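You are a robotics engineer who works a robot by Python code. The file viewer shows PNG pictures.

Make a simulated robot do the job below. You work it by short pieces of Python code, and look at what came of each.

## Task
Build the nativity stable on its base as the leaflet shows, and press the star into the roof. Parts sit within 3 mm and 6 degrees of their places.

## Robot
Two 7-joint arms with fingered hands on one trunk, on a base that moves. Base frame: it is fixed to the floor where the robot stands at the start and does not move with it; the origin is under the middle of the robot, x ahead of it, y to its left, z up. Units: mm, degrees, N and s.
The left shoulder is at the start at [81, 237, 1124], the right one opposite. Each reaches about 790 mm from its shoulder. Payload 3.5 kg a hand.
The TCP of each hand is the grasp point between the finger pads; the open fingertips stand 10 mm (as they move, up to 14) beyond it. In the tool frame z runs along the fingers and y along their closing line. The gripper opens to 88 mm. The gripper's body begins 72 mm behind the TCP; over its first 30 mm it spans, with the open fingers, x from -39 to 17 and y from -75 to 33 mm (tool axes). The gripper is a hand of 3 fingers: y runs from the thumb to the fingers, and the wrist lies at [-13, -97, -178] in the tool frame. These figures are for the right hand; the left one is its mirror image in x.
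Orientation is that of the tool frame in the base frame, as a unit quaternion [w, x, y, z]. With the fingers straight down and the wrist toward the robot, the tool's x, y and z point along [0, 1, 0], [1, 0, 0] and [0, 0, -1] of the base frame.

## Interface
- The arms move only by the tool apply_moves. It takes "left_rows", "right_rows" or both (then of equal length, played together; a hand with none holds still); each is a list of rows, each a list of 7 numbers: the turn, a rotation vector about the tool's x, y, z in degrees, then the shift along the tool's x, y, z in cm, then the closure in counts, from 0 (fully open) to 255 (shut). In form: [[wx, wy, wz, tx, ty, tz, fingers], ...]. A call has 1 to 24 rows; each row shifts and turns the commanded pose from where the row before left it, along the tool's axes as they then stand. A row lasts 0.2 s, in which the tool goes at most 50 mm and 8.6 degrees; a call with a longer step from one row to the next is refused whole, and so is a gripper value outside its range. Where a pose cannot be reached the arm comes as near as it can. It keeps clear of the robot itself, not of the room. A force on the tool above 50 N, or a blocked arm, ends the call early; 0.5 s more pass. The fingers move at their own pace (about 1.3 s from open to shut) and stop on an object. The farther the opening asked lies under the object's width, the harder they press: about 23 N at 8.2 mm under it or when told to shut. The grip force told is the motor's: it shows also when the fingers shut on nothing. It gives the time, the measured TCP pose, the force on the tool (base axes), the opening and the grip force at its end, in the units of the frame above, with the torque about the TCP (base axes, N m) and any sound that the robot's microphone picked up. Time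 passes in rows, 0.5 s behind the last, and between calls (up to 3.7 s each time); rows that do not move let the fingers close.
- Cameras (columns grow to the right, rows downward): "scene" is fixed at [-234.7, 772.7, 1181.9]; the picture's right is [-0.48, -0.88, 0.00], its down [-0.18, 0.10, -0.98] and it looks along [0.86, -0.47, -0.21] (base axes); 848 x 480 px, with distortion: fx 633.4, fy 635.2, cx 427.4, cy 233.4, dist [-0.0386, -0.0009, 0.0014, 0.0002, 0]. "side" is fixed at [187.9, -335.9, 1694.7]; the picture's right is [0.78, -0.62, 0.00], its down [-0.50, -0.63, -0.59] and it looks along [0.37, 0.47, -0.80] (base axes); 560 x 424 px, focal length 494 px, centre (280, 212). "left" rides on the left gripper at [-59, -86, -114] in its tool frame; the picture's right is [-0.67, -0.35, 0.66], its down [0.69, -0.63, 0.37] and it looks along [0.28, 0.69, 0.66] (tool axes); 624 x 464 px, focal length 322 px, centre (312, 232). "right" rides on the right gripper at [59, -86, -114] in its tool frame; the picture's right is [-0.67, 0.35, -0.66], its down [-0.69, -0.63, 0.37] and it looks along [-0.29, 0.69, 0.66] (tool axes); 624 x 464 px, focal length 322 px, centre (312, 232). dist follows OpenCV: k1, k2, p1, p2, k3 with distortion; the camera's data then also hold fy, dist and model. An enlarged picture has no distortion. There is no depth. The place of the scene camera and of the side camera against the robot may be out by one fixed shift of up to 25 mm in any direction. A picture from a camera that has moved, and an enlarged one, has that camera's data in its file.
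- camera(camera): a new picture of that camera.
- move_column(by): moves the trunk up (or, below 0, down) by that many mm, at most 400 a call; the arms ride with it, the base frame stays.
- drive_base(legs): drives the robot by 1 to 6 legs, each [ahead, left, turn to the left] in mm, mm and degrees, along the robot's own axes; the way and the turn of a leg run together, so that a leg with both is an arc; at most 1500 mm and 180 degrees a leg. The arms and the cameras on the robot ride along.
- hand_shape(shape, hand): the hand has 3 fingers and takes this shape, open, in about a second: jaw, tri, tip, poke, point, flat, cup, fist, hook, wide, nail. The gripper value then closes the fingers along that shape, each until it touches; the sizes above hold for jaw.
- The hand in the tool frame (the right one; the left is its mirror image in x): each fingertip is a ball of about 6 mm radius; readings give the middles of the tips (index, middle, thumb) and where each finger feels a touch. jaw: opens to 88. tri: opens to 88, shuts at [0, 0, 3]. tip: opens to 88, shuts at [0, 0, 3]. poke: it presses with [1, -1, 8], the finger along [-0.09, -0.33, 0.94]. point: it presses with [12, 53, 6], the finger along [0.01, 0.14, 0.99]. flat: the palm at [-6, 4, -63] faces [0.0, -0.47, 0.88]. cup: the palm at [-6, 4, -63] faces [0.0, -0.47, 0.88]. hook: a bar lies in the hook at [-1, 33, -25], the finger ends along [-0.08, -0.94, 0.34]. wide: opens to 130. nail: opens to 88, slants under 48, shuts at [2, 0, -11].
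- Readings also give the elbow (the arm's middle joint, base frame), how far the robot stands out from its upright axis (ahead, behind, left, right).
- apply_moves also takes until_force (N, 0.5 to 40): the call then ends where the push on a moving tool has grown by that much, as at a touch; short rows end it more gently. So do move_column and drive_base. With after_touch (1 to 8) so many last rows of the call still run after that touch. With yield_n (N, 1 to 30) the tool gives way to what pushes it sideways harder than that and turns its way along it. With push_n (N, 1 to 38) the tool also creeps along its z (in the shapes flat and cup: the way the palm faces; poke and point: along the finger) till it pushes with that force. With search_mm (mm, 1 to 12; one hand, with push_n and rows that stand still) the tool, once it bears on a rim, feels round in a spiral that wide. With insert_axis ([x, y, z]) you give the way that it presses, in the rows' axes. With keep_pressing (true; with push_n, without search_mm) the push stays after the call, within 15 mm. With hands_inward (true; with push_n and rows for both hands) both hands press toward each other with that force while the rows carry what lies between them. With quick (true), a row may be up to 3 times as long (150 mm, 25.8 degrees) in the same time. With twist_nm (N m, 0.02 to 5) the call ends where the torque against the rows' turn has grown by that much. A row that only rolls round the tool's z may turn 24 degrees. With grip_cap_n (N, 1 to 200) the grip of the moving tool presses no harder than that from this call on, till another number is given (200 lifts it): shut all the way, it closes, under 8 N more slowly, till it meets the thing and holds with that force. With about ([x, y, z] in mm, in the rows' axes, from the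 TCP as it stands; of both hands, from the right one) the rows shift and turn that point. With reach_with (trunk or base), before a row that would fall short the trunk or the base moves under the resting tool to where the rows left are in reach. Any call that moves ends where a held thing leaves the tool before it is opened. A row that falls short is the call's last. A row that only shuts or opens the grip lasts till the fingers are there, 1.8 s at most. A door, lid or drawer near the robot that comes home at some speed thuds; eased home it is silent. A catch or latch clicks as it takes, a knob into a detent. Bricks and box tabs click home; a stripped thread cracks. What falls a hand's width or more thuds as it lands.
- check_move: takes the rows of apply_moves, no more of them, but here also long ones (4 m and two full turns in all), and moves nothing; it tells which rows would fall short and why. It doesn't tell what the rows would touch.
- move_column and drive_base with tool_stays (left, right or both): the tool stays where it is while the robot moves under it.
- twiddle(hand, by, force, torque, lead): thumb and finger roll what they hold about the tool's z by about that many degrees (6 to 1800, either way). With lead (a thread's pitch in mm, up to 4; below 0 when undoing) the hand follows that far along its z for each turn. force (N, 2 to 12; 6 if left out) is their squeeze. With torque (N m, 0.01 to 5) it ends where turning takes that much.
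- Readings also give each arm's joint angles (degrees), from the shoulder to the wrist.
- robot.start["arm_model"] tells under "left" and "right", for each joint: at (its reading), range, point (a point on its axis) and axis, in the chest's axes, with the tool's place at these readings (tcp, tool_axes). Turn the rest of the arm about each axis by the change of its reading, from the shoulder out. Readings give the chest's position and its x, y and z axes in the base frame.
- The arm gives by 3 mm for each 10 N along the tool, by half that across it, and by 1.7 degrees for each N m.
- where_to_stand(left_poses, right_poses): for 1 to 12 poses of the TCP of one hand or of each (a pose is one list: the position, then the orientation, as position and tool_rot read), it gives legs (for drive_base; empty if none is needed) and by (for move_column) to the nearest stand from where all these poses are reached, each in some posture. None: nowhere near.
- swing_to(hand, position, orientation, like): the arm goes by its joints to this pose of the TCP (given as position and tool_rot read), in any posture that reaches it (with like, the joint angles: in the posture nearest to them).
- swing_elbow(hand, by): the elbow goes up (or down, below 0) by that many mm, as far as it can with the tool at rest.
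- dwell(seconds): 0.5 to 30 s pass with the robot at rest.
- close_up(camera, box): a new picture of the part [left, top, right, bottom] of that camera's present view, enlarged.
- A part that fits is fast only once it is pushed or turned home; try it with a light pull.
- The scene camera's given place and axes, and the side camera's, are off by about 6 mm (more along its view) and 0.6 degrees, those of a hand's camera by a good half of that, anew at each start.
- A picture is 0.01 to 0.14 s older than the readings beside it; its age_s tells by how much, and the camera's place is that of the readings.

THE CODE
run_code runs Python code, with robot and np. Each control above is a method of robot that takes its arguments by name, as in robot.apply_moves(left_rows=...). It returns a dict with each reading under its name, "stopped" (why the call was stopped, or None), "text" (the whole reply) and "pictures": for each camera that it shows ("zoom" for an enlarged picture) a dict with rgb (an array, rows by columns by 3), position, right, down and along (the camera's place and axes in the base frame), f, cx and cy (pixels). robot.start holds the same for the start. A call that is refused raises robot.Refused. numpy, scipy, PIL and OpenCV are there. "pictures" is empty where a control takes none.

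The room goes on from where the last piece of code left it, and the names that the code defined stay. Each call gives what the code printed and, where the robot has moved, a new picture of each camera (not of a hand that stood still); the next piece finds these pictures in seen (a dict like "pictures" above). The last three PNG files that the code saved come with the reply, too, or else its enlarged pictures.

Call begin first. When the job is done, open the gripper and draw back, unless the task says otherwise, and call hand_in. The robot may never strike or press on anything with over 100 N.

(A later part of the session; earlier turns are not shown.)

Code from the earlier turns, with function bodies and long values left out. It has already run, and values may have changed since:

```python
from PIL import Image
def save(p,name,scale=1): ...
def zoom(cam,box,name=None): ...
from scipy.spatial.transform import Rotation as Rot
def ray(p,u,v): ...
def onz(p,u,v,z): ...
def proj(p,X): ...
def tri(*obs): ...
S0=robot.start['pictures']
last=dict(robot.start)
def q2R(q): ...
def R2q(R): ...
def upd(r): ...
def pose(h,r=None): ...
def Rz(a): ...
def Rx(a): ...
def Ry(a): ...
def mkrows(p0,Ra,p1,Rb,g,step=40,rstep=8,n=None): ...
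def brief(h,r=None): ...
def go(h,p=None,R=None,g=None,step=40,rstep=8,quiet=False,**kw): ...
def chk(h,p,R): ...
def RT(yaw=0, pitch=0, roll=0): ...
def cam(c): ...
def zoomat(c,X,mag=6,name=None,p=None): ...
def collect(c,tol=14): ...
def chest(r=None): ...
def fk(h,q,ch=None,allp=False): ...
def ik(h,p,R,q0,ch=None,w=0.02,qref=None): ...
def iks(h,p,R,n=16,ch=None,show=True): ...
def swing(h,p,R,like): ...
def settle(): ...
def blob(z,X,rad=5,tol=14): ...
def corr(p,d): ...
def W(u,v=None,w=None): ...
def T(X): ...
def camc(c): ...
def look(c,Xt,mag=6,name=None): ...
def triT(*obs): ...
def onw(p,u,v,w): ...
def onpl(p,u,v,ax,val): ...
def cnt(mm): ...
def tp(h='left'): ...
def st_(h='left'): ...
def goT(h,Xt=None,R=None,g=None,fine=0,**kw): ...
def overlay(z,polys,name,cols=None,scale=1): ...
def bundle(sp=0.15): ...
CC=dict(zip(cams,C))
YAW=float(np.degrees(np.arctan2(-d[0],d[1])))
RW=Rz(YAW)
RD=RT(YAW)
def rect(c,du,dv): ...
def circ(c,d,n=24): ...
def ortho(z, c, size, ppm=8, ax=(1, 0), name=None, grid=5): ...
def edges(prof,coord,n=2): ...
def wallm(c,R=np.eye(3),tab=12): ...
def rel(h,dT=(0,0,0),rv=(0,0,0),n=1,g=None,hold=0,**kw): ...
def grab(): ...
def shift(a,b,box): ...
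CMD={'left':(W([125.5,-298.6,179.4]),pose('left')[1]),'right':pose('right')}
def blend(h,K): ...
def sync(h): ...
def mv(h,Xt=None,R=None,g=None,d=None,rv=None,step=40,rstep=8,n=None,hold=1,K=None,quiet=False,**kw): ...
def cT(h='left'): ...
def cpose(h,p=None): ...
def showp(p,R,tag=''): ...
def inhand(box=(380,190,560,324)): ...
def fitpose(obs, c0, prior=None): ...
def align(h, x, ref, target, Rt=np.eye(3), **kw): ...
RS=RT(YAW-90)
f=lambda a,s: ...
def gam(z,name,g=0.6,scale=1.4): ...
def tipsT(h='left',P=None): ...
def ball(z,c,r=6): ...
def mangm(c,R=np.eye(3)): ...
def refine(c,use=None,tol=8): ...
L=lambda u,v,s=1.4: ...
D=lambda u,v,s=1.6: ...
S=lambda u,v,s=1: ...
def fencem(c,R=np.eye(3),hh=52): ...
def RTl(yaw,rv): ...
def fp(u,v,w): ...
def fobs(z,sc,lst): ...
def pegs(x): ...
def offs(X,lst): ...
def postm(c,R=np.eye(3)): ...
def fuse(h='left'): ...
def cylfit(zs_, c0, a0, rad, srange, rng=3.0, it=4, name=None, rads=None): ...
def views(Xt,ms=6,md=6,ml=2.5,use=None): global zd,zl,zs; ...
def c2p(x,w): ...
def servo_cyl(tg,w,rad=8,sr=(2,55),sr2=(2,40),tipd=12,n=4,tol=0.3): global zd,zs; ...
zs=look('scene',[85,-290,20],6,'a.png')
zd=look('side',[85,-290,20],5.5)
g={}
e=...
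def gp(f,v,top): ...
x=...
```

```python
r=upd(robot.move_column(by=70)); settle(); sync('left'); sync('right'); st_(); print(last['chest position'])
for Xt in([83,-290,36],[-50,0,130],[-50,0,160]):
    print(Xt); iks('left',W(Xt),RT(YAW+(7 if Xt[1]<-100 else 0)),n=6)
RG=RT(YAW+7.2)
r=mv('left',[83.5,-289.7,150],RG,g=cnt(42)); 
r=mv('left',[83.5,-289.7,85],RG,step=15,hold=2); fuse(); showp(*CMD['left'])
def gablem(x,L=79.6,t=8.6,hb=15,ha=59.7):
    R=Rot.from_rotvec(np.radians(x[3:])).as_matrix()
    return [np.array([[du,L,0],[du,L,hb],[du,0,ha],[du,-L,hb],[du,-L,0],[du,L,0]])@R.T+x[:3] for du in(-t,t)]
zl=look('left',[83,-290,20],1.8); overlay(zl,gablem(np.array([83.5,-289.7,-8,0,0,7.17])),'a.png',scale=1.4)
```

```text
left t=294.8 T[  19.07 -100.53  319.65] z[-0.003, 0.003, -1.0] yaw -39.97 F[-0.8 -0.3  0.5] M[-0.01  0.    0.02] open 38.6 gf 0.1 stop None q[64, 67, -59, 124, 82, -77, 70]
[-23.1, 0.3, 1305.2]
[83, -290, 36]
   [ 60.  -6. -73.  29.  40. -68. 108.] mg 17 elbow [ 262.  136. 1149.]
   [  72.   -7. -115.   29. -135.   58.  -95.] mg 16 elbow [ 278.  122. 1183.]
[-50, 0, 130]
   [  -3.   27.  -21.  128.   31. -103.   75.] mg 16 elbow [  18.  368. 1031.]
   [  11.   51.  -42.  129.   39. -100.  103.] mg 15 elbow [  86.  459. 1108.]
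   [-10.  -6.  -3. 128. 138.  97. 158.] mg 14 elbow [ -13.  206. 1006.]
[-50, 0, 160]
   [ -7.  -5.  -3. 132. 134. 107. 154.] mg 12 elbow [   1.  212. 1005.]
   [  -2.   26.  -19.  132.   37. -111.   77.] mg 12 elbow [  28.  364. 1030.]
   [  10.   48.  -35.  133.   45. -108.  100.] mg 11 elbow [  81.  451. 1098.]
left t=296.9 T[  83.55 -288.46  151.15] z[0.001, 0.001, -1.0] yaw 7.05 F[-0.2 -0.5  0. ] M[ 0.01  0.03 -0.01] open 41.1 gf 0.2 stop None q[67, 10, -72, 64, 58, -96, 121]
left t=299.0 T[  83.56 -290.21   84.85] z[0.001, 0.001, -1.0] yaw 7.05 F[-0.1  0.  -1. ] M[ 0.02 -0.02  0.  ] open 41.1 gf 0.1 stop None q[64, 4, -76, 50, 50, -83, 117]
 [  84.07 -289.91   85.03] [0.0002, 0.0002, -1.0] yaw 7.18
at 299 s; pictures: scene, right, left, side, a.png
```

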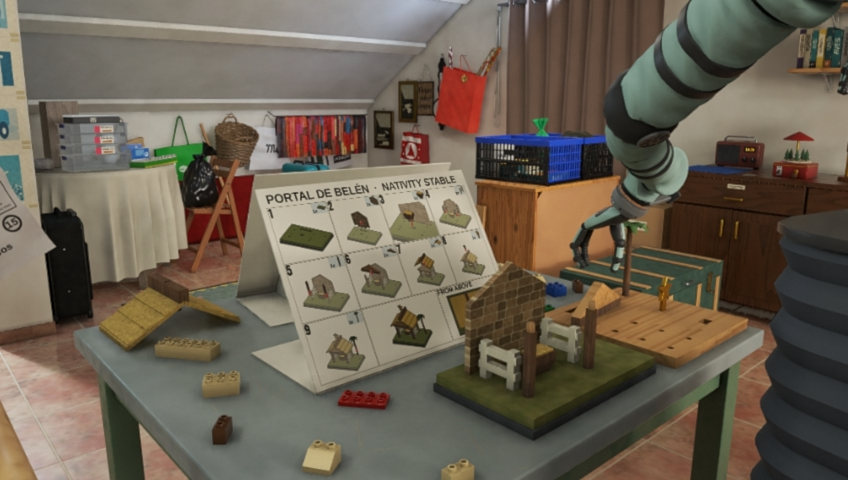

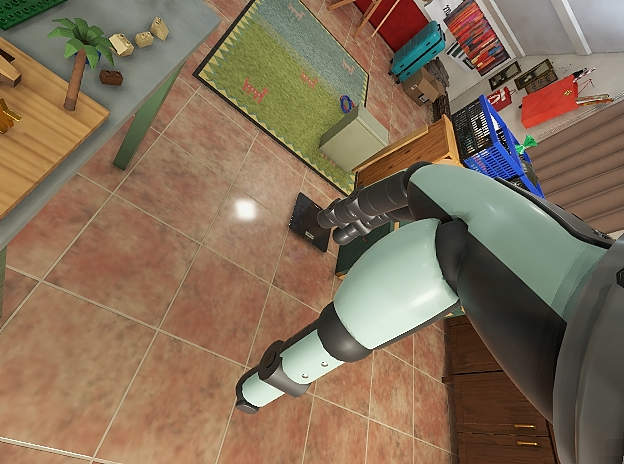

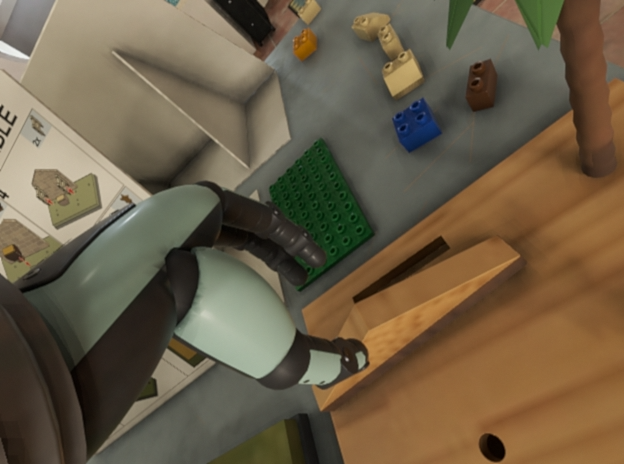

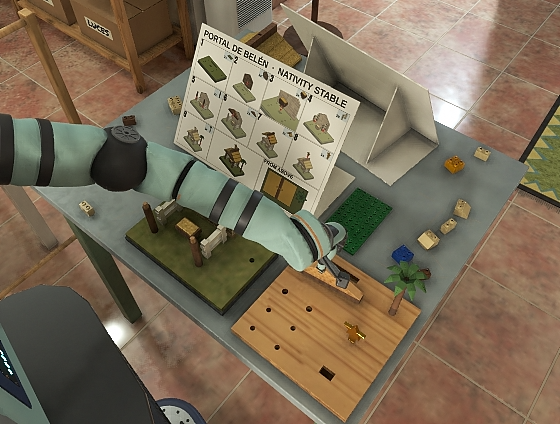

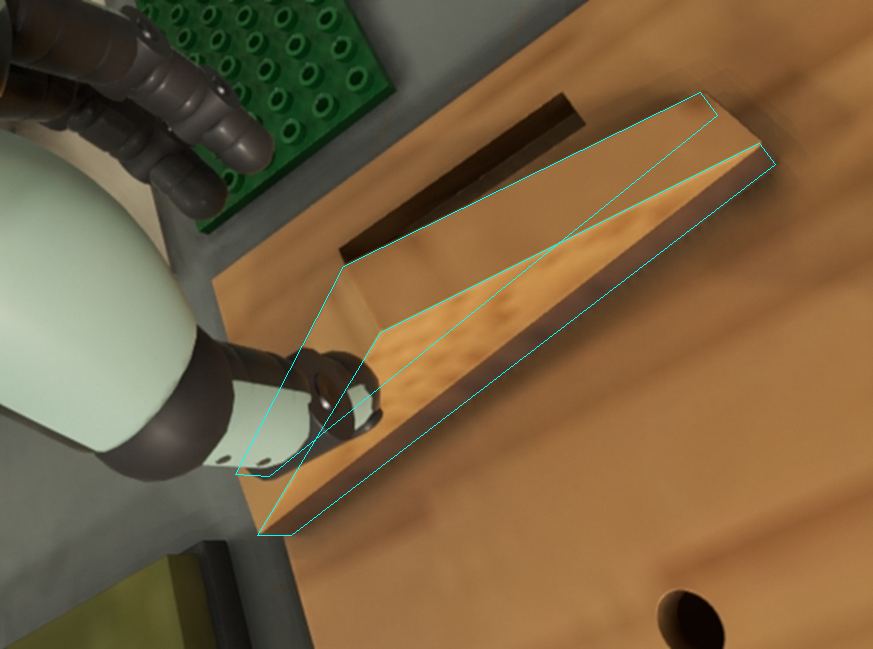

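```python
r=mv('left',[83.5,-290.3,36],RG,step=6,until_force=3,K=0)
r=mv('left',g=cnt(26),hold=1,K=0,quiet=True); print(tipsT())
r=mv('left',g=255,hold=7,K=0,grip_cap_n=14); print(last['left_fingertips'],np.array(last['left_mean force'])@RW)
box=[250,190,530,400]
i0=zoom('left',box)
r=mv('left',d=(0,0,5),step=1.5,hold=3,K=0); print(last['left_mean force'])
r=mv('left',d=(0,0,25),step=4,hold=3,K=0); print(last['left_mean force']); i2=zoom('left',box)
Image.fromarray(np.hstack([i0['rgb'],i2['rgb']])).save('a.png')
zs=look('scene',[85,-290,50],6); overlay(zs,gablem(np.array([83.5,-289.7,22,0,0,7.17])),'b.png')
```

```text
left t=301.4 T[  83.66 -290.64   35.85] z[0.0, 0.003, -1.0] yaw 6.89 F[0.1 0.3 0.2] M[0.06 0.03 0.  ] open 41.1 gf 0.0 stop None q[61, -4, -79, 34, 45, -70, 112]
[array([ 103.46, -293.52,   33.1 ]), array([ 100.46, -276.97,   32.  ]), array([  64.76, -292.77,   32.8 ])]
left t=304.7 T[  83.69 -290.55   36.05] z[0.001, 0.001, -1.0] yaw 7.05 F[0.  0.  0.2] M[-0.01  0.03 -0.01] open 10.5 gf 14.1 stop None q[61, -4, -79, 34, 45, -70, 112]
    ['left_touch: [[-5.9, 8.6, 3.3], [9.7, 7.3, 4.3], [0.9, -9.7, 3.0]]']
[[-4.5, 12.3, 2.5], [9.5, 11.2, 4.0], [0.0, -13.8, 2.8]] [-0.02  0.05  0.36]
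left t=306.2 T[  83.64 -290.74   42.05] z[0.001, 0.001, -1.0] yaw 7.05 F[-0.4 -0.5 -0.3] M[0.01 0.02 0.01] open 10.5 gf 13.5 stop None q[63, -3, -82, 36, 48, -71, 113]
    ['left_touch: [[-5.2, 8.1, 3.2], [9.4, 8.5, 4.2], [-0.4, -10.5, 3.3]]']
[-0.4, 0.34, -0.74]
left t=308.3 T[  84.29 -290.58   65.65] z[0.001, 0.001, -1.0] yaw 7.05 F[-0.6  0.1  0. ] M[-0.01 -0.03  0.03] open 10.4 gf 13.7 stop None q[64, 2, -80, 45, 50, -78, 116]
    ['left_touch: [[-6.0, 8.1, 3.3], [8.2, 8.4, 4.1], [-0.1, -10.2, 3.4]]']
[-0.04, 0.27, -0.05]
at 308 s; pictures: scene, left, side, a.png, b.png
```

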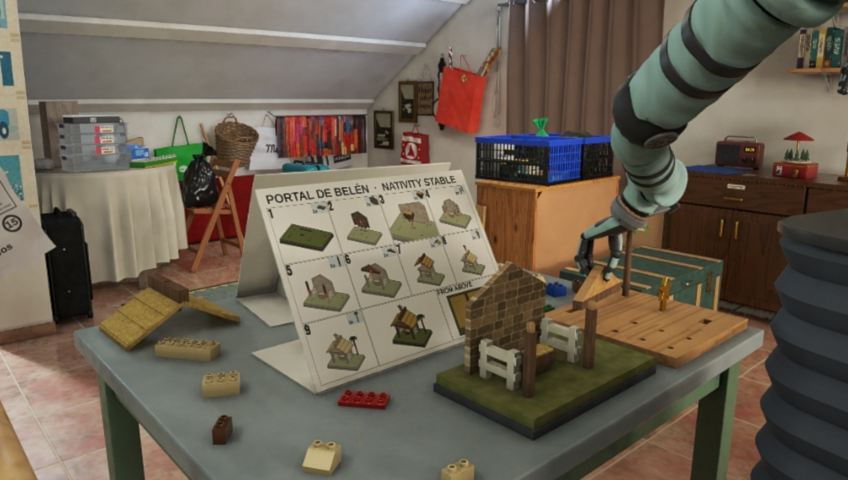

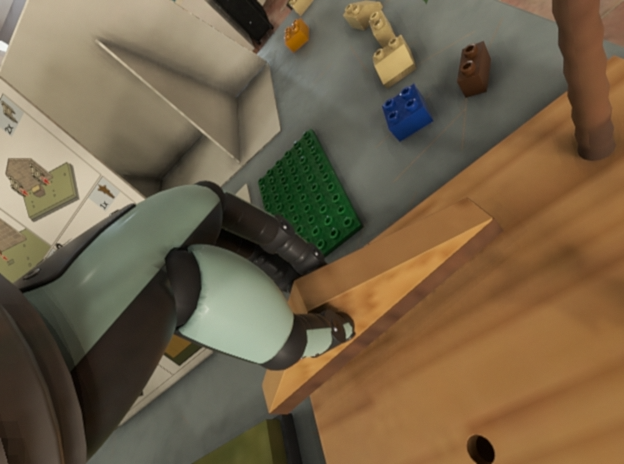

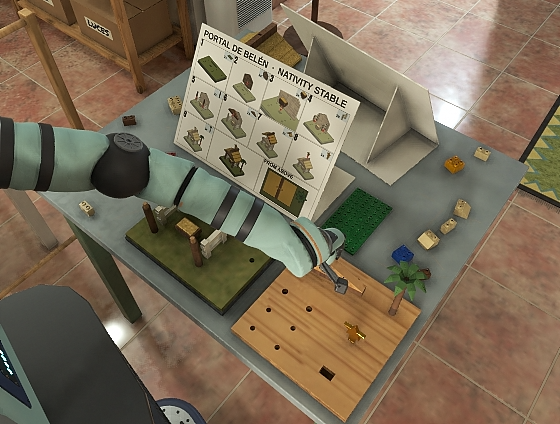

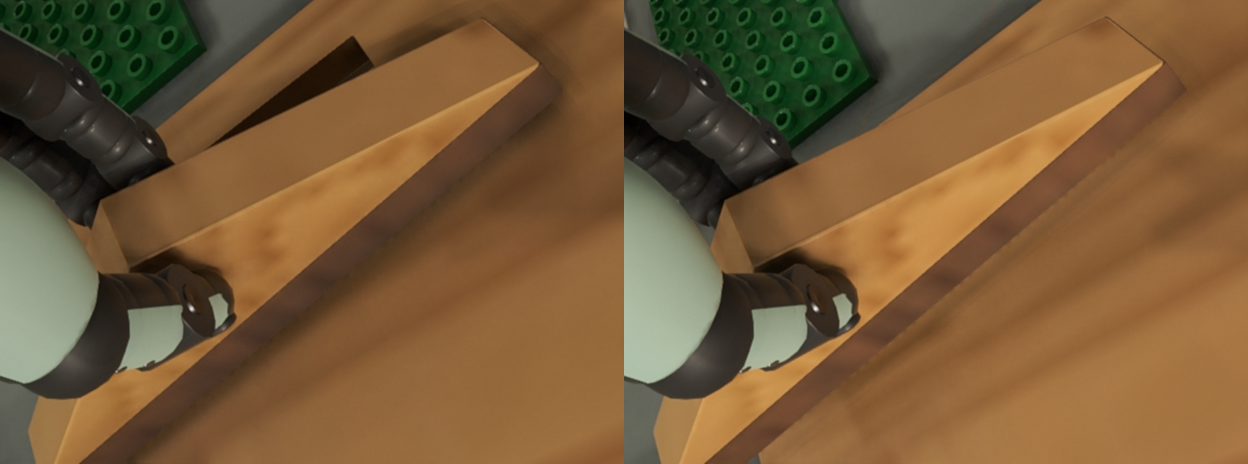

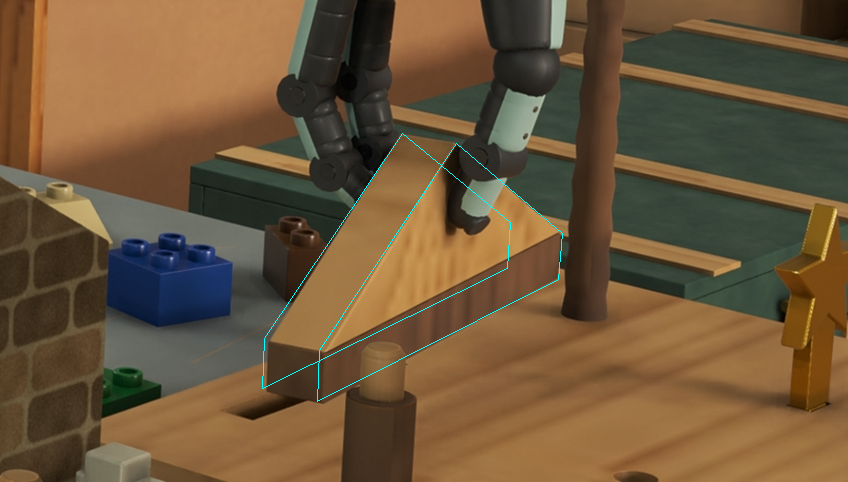

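```python
r=mv('left',[70,-285,180],RG,step=20,hold=0,quiet=True)
r=mv('left',[-45,-220,180],RD,step=20,hold=0,quiet=True)
r=mv('left',[-49,0,180],RD,step=25,hold=1)
r=mv('left',[-49,0,149],RD,step=6,hold=2,until_force=3)
xt=np.array([-49.6,-0.3,105,0,0,0])
zs=look('scene',[-50,0,120],5); overlay(zs,gablem(xt),'a.png',scale=1.2)
zd=look('side',[-50,0,120],5); overlay(zd,gablem(xt),'b.png',scale=1.6)
zl=look('left',[-50,-10,110],1.6); overlay(zl,gablem(xt)+postm([-49.6,66,0])+postm([-49.6,-66.3,0]),'c.png',scale=1.4)
```

```text
['left_touch: [[-5.9, 8.3, 2.7], [10.6, 8.0, 3.8], [0.0, -9.9, 3.3]]']
    ['left_touch: [[-4.7, 8.2, 3.2], [9.9, 8.1, 3.7], [0.9, -10.2, 3.1]]']
left t=314.3 T[-46.74  -0.41 181.15] z[-0.002, -0.001, -1.0] yaw 0.01 F[ 0.7 -0.1 -1.2] M[0.02 0.02 0.  ] open 10.6 gf 13.4 stop None q[47, 70, -77, 137, 50, -96, 130]
    ['left_touch: [[-5.4, 8.2, 3.2], [10.2, 7.9, 4.4], [0.3, -10.4, 2.6]]']
left t=316.1 T[-49.19   0.97 147.15] z[-0.002, -0.001, -1.0] yaw 0.01 F[ 0.3 -0.3 -1.2] M[ 0.02 -0.02 -0.01] open 10.6 gf 13.7 stop None q[44, 67, -79, 133, 44, -94, 130]
    ['left_touch: [[-5.3, 8.3, 3.5], [10.3, 8.3, 4.5], [0.0, -10.5, 2.9]]']
at 316 s; pictures: scene, left, side, a.png, b.png, c.png
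```

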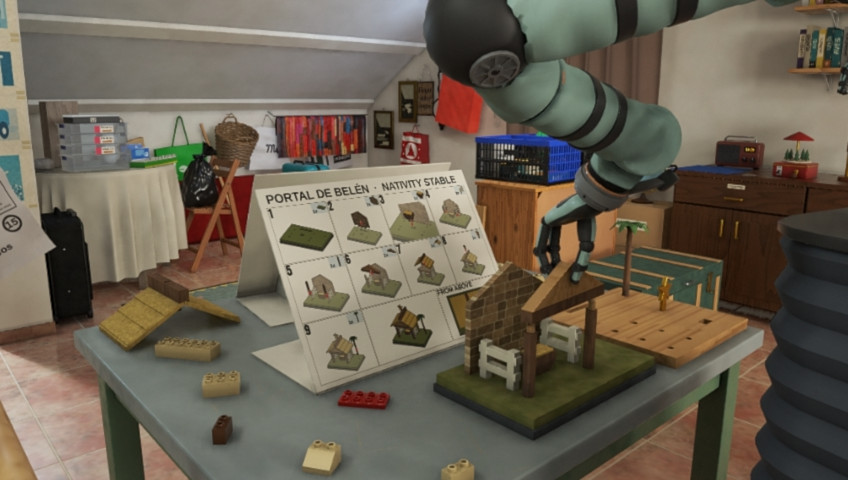

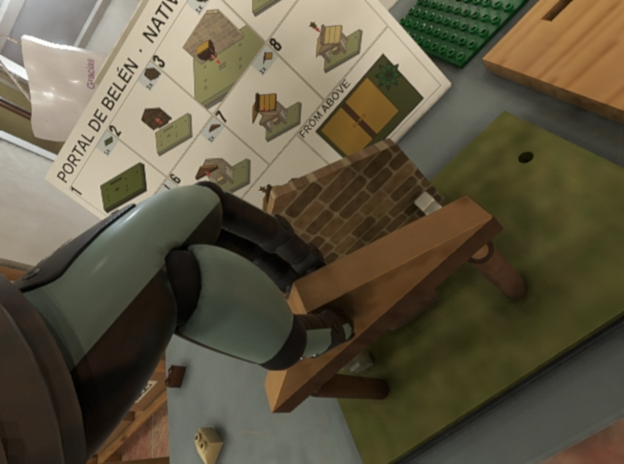

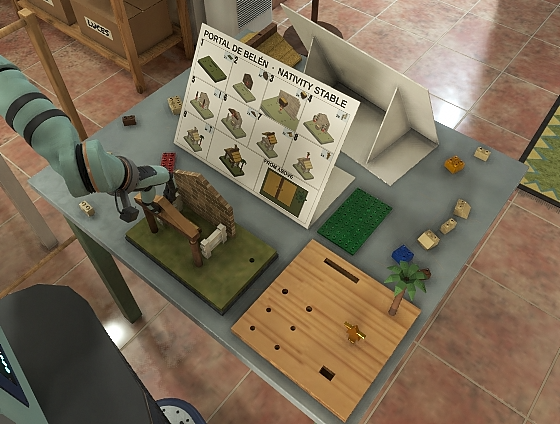

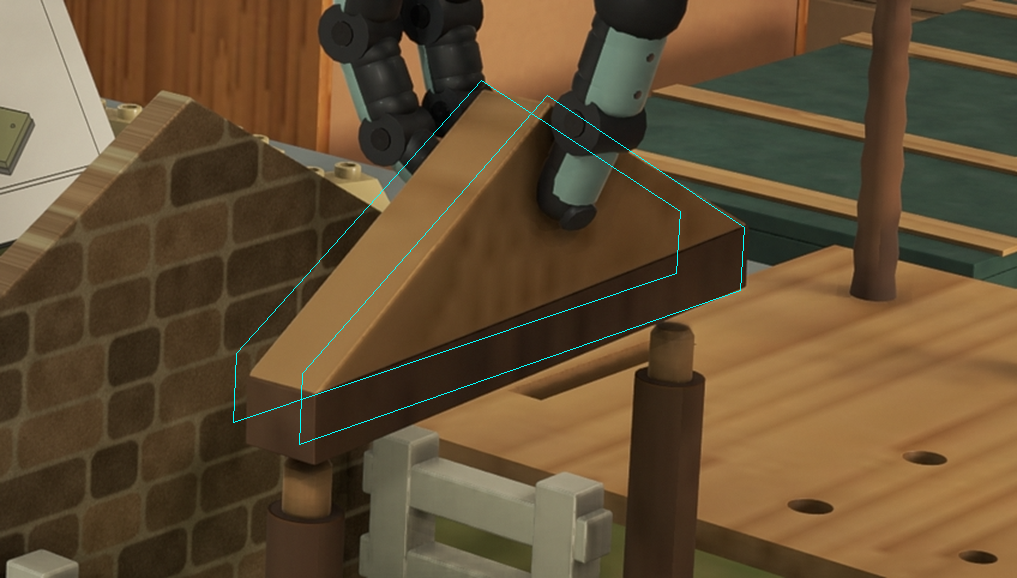

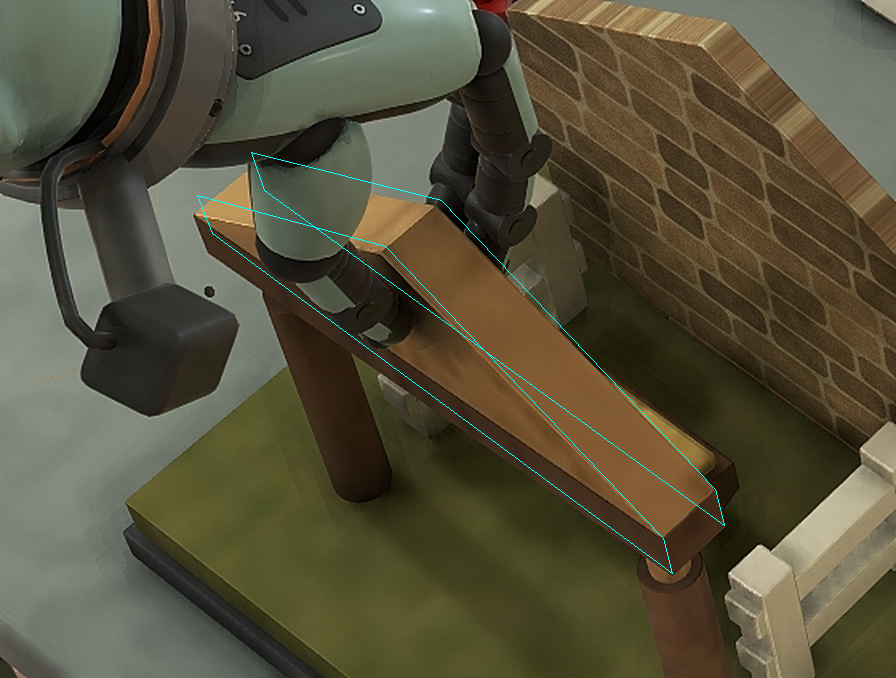

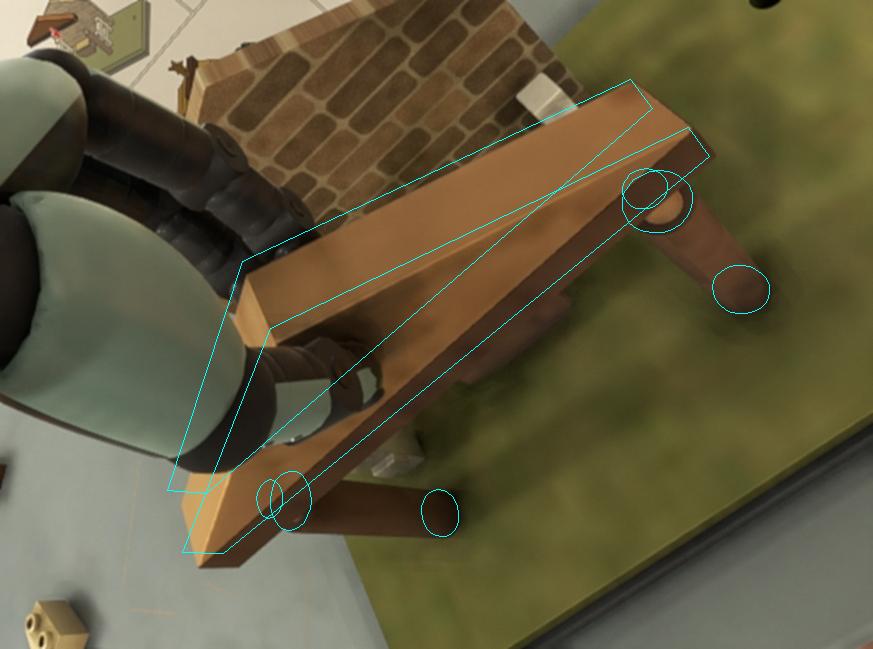

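```python
def gp(f,v,top): return (8.6*f,79.6*v,{0:0,1:15.,2:59.7}[top])
def gobs(z,sc,lst): return [(z,gp(*m),uv,sc) for m,uv in lst]
x=fitpose(gobs(zs,1.2,[((-1,1,1),(317,393)),((1,1,1),(250,376)),((-1,1,0),(315,464)),((1,1,0),(247,444)),((-1,0,2),(553,102)),((1,0,2),(486,89)),((-1,-1,1),(748,224)),((-1,-1,0),(746,285))])
 +gobs(zd,1.6,[((-1,1,1),(194,214)),((-1,1,0),(209,251)),((-1,0,2),(380,251)),((1,0,2),(432,205)),((-1,-1,1),(661,535)),((1,-1,1),(714,488)),((-1,-1,0),(672,574)),((1,-1,0),(724,525))]),[-50,0,105])
r=align('left',x,(0,0,0),(-49.6,-0.3,101),step=2,hold=3,K=0)
xt=np.array([-49.6,-0.3,101,0,0,0])
zs=look('scene',[-50,0,120],5); overlay(zs,gablem(xt),'a.png',scale=1.2); save(zs,'c.png',1.2)
zd=look('side',[-50,0,120],5); overlay(zd,gablem(xt),'b.png',scale=1.6)
```

```text
pose [-51.53  -1.12 103.83  -1.78   0.24   0.97] res [-0.3  0.2 -0.3 -0.4 -0.1 -0.   0.2 -0.2 -0.3  0.2 -0.3 -0.1 -0.  -0.4 -0.2 -0.2 -0.3 -0.  -0.1  0.3 -0.4  0.3  0.3  0.1  0.2  0.6 -0.   0.1  0.1  0.  -0.1
  0.1]
left t=317.2 T[-47.8   -0.58 144.35] z[0.005, 0.032, -0.999] yaw -1.05 F[ 0.1 -0.2 -1.1] M[0.05 0.02 0.02] open 10.6 gf 14.4 stop None q[45, 66, -80, 132, 45, -95, 130]
    ['left_touch: [[-4.4, 8.3, 3.1], [9.9, 7.9, 4.3], [0.3, -9.6, 3.4]]']
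at 317 s; pictures: scene, side, a.png, c.png, b.png
```

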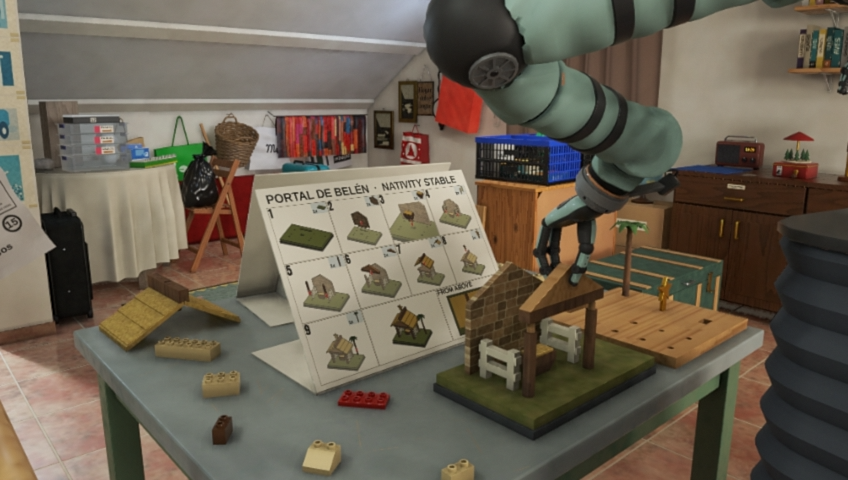

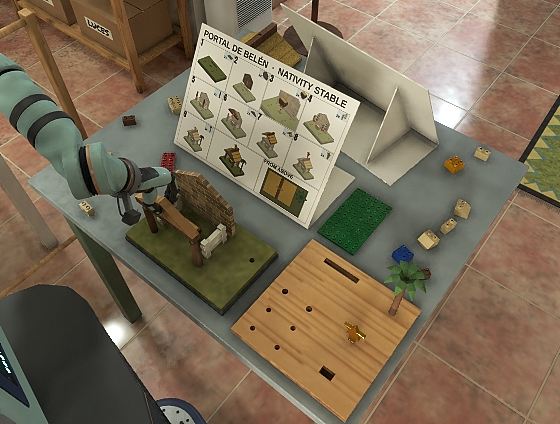

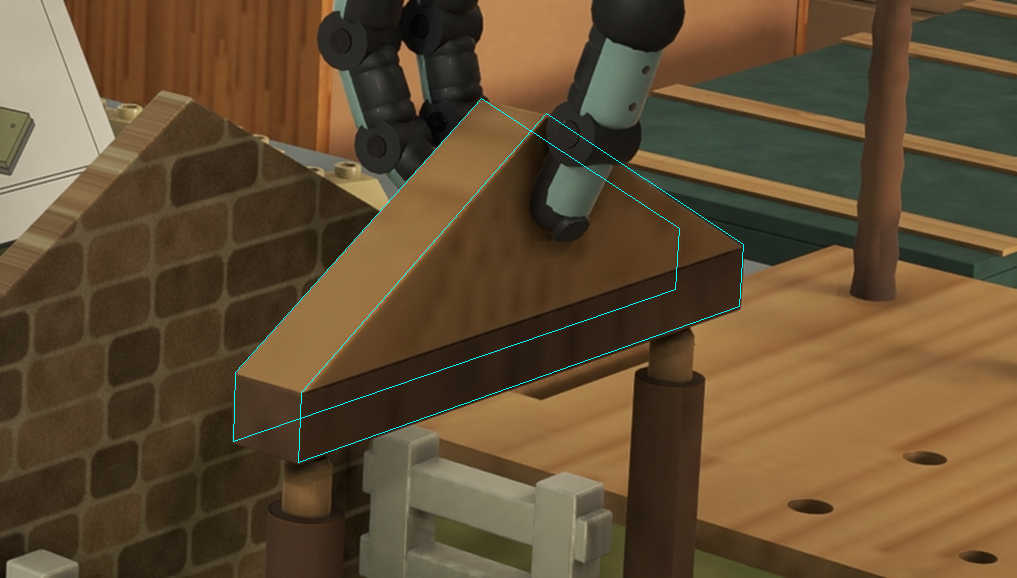

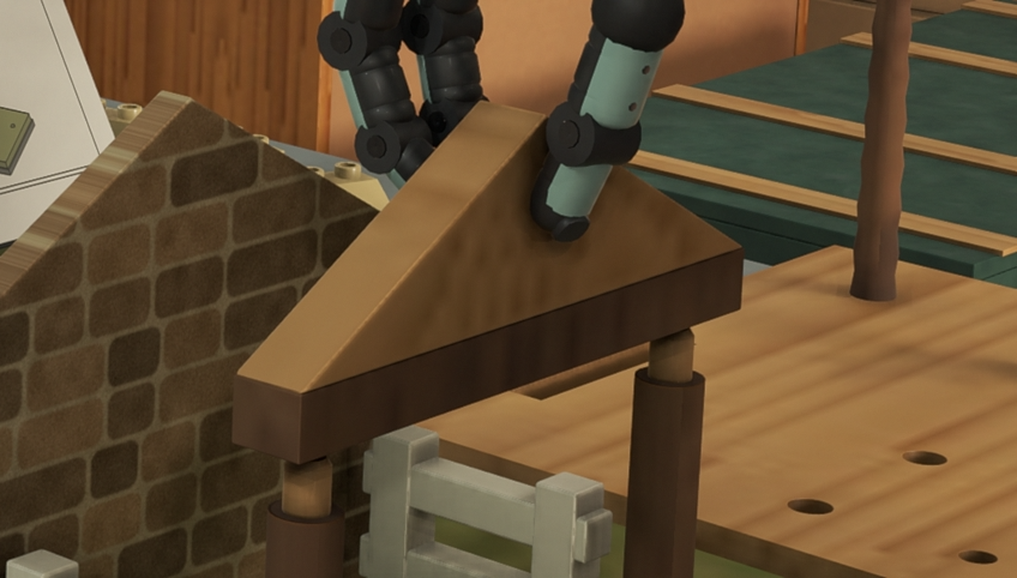

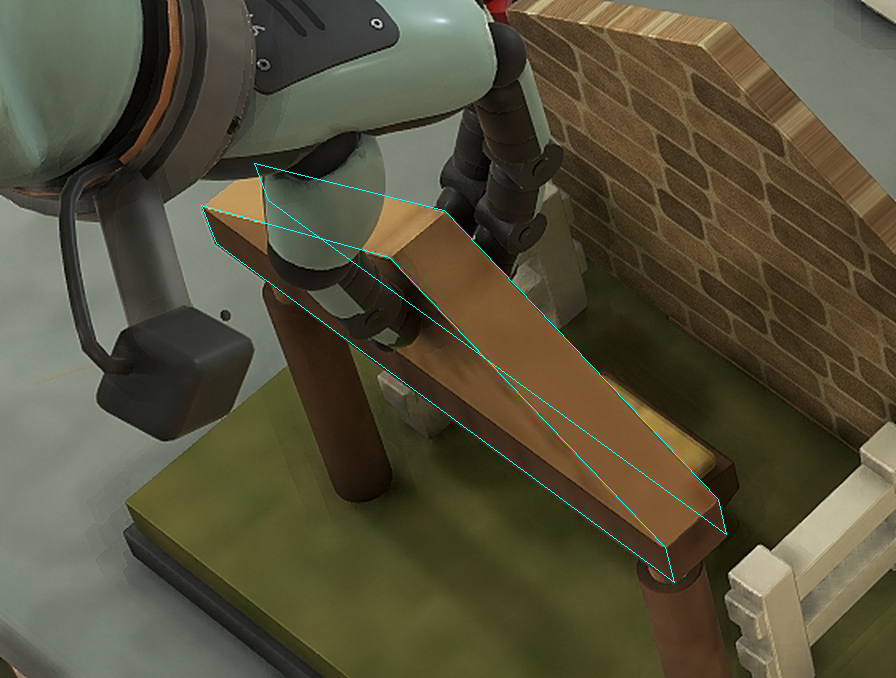

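```python
c0=cT(); r=mv('left',d=(0,0,-18),step=1.0,hold=0,until_force=4); print(c0,cT())
xt=np.array([-49.6,-0.3,85.5,0,0,0])
zs=look('scene',[-50,0,100],5); overlay(zs,gablem(xt),'a.png',scale=1.2)
zd=look('side',[-50,0,100],5); overlay(zd,gablem(xt),'b.png',scale=1.6)
```

```text
left t=321.6 T[-46.84  -0.39 130.65] z[0.005, 0.029, -1.0] yaw -1.05 F[ 0.4 -0.2  1.1] M[-0.01  0.01  0.03] open 10.6 gf 13.2 stop stopped in row 18 (left hand): the force on the tool changed by as much as was asked; the commanded pose now lies on the row's line, as far along as the tool got q[44, 65, -81, 130, 42, -94, 129]
    ['left_touch: [[-4.7, 8.6, 3.6], [9.3, 7.8, 4.7], [0.2, -10.7, 3.0]]']
[-47.27  -0.47 145.92] [-46.84  -0.39 130.65]
at 322 s; pictures: scene, left, side, a.png, b.png
```

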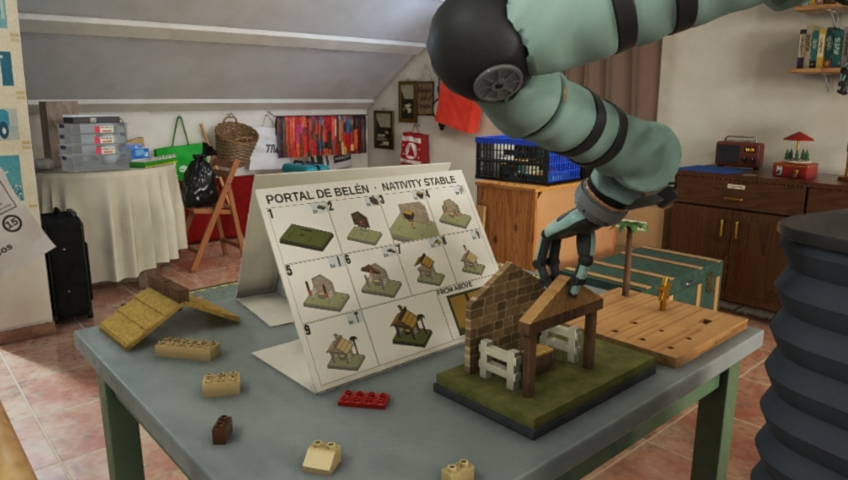

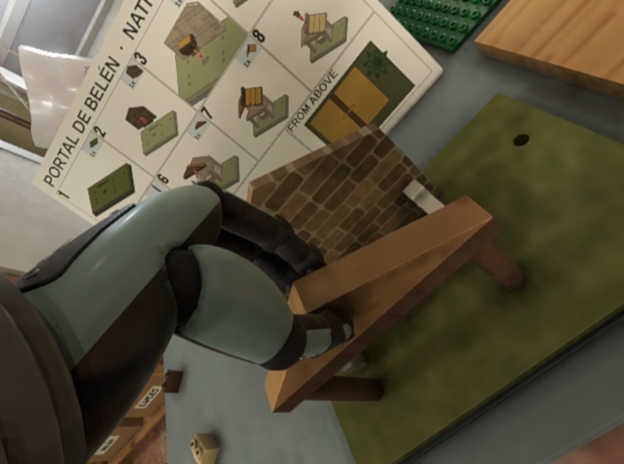

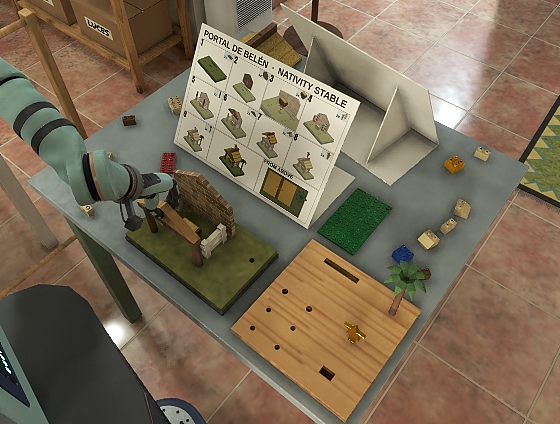

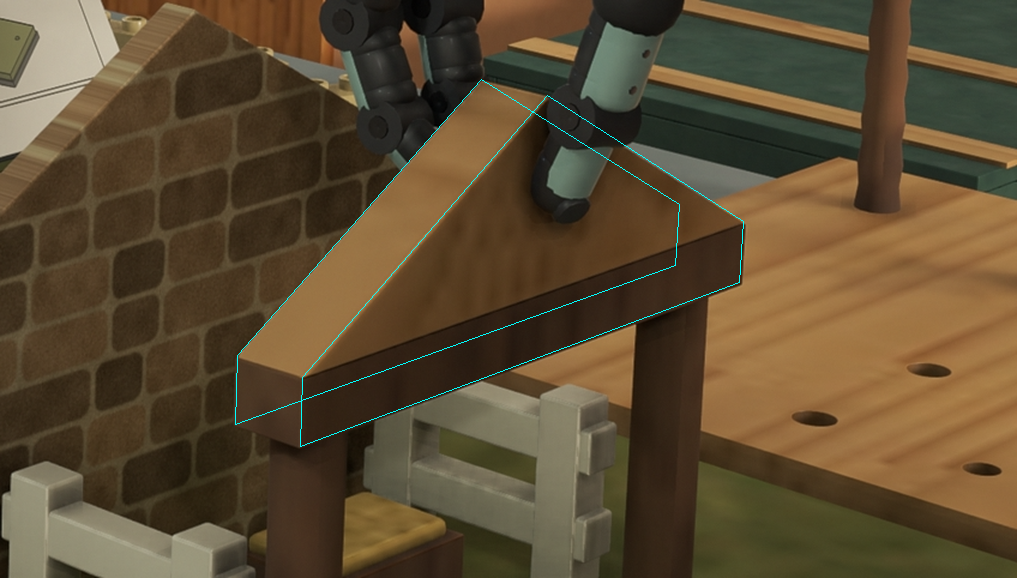

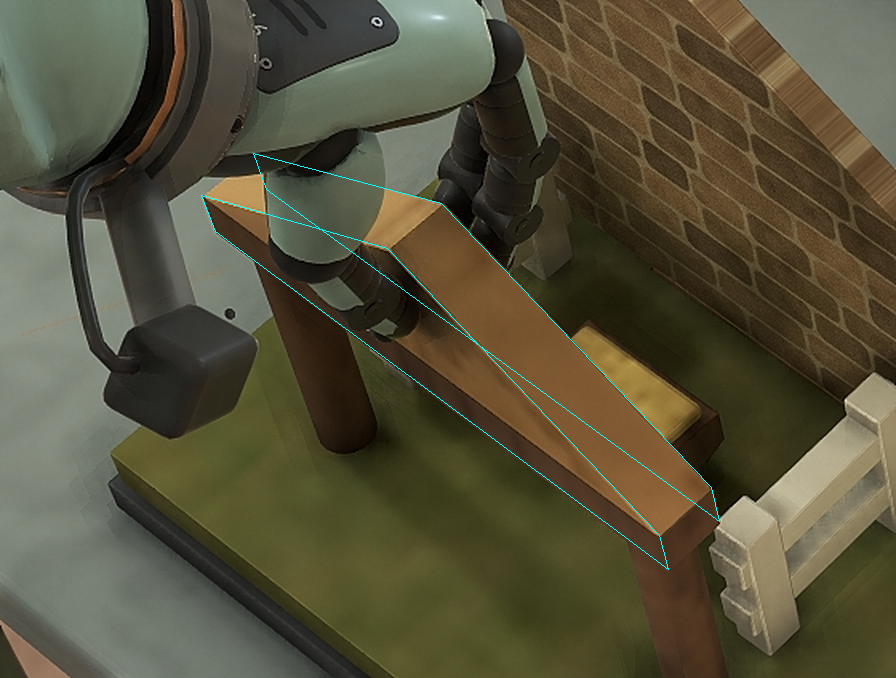

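```python
r=mv('left',g=cnt(40),hold=2,K=0)
r=mv('left',d=(0,0,45),step=8,hold=0,quiet=True)
r=mv('left',[40,60,330],RT(YAW-10),step=25)
zs=look('scene',[-10,0,80],3.3); overlay(zs,gablem(xt)+wallm([45,0,0]),'a.png',scale=1.2)
cr=corr(zoom('scene',[90,265,250,365],'b.png'),CC['scene']); sr=corr(zoom('side',[230,10,330,85]),CC['side']); save(sr,'c.png',1.5)
Xr,e=triT((sr,168,139),(cr,412,79)); print(Xr,e,W(Xr))
sc=corr(S0['scene'],CC['scene']); sd=corr(S0['side'],CC['side'])
print('leaf',triT((sc,317,393),(sd,174,142)),triT((sc,518,323),(sd,309,228)),triT((sc,255,189),(sd,203,23)),triT((sc,255,174),(sd,283,6)))
for uv in [(526,163),(27,180)]: print('side',onw(sd,*uv,-28))
for uv in [(74,332),(764,331),(215,478),(535,478)]: print('scene',onw(sc,*uv,-28))
print('robot',T([0,0,0]))
```

```text
left t=323.4 T[-46.84  -0.39 130.25] z[0.004, 0.031, -1.0] yaw -1.04 F[ 0.7  0.8 -0.2] M[0.   0.   0.01] open 39.5 gf 0.1 stop None q[44, 65, -81, 130, 42, -94, 129]
left t=327.8 T[ 38.46  59.38 328.95] z[0.001, 0.003, -1.0] yaw -10.06 F[ 0.5 -0.2  0.6] M[ 0.02 -0.01  0.  ] open 39.5 gf 0.1 stop None q[62, 93, -64, 129, 79, -71, 86]
[570.7  292.02  56.69] [0.1, 0.1] [890.08 657.48 861.64]
leaf (array([171.12, 241.1 , -20.79]), [0.9, 0.9]) (array([ 175.1 , -180.44,  -22.47]), [1.0, 1.0]) (array([321.22, 240.26, 239.19]), [0.8, 0.8]) (array([494.65, 150.58, 236.46]), [4.1, 4.1])
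side [ 668.46 -476.74  -28.  ]
side [-131.99  430.36  -28.  ]
scene [659.54 429.11 -28.  ]
scene [-134.31 -486.88  -28.  ]
scene [ 80.77 424.92 -28.  ]
scene [-144.49  167.62  -28.  ]
robot [-443.69 -150.18 -804.95]
at 328 s; pictures: scene, left, side, a.png, b.png, c.png
```

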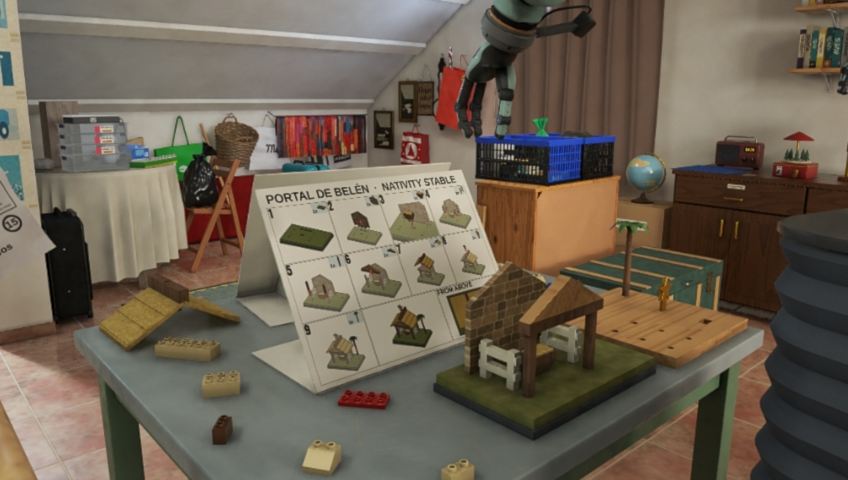

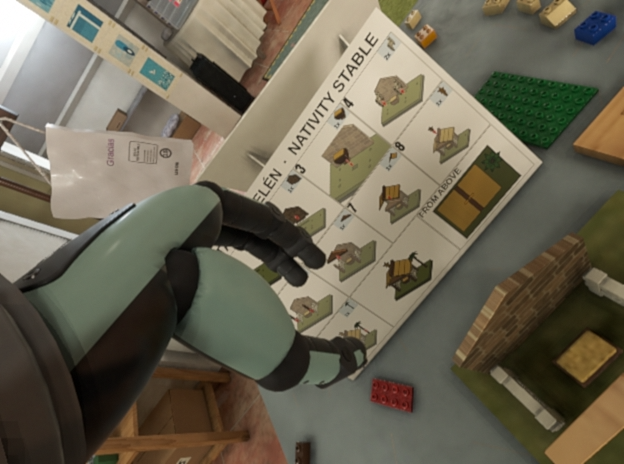

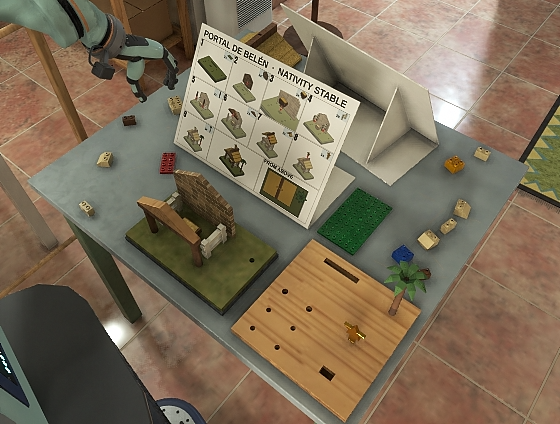

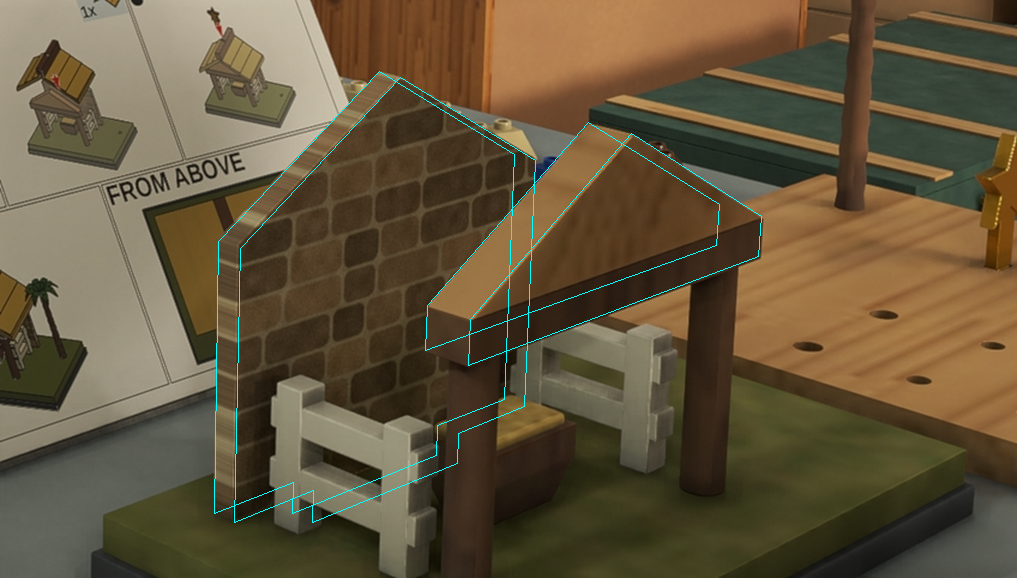

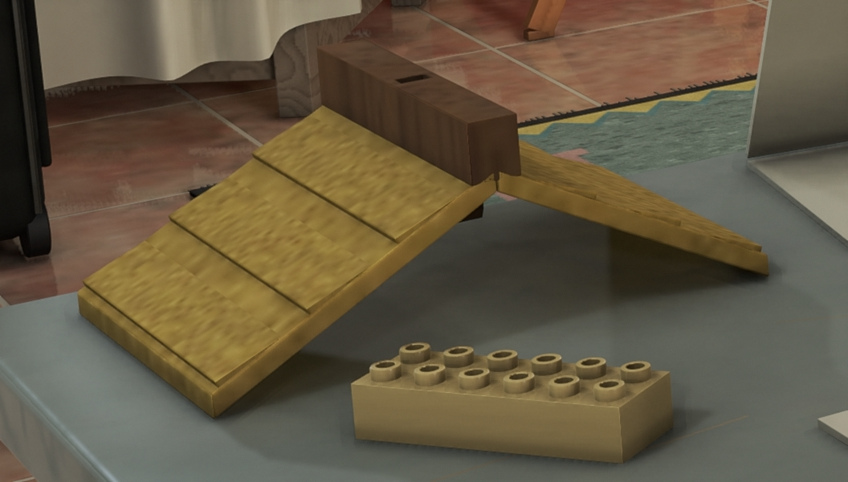

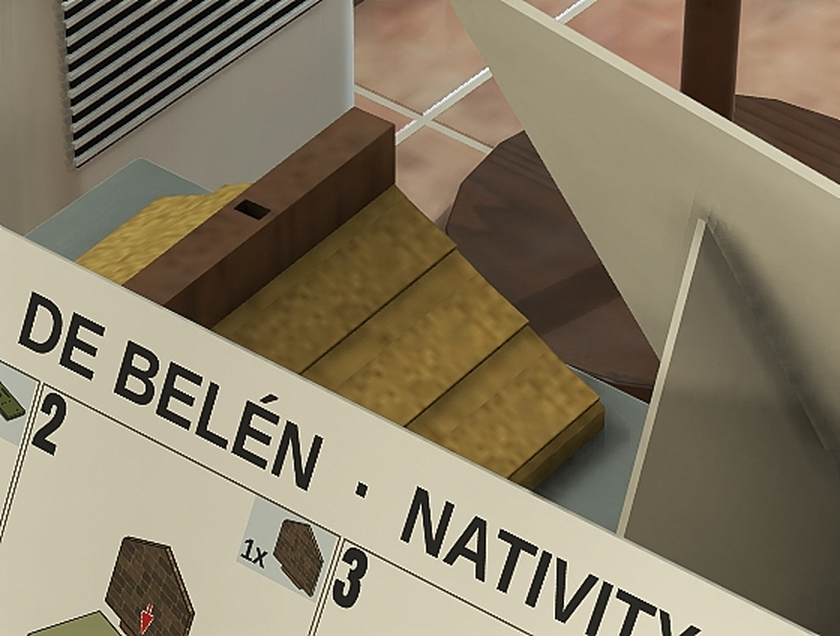

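```python
def P7(Xt,R): return [float(t) for t in W(Xt)]+R2q(R)
for nm,R in [('down',RT(YAW-90)),('pitch45',RTl(-90,(0,-45,0))),('pitch70',RTl(-90,(0,-70,0)))]:
    r=robot.where_to_stand(left_poses=[P7([571,292,50],R),P7([571,292,120],R)]); print(nm,r['text'])
r=mv('left',[0,330,480],RT(YAW+20,10),step=30)
save(cam('left'),'a.png',1.3)
r=mv('left',[-20,380,480],RT(YAW+65,15),step=30)
save(cam('left'),'b.png',1.3)
```

```text
down legs: [[1200.0, 525.0, 0.0]]
by: -300.0
pitch45 legs: [[150.0, 225.0, 0.0]]
by: -300.0
pitch70 legs: [[150.0, 225.0, 0.0]]
by: -300.0
left t=331.0 T[ -0.4  330.08 478.95] z[0.163, 0.058, -0.985] yaw 19.86 F[-0.2 -0.1  0.3] M[-0.03 -0.    0.02] open 39.5 gf 0.1 stop None q[66, 136, -68, 118, 100, -55, 61]
left t=332.8 T[-18.16 380.21 479.25] z[0.11, 0.233, -0.966] yaw 64.83 F[-0.3 -0.1  0.3] M[ 0.02 -0.   -0.03] open 39.5 gf 0.0 stop None q[49, 131, -52, 119, 96, -94, 124]
at 333 s; pictures: scene, left, side, a.png, b.png
```

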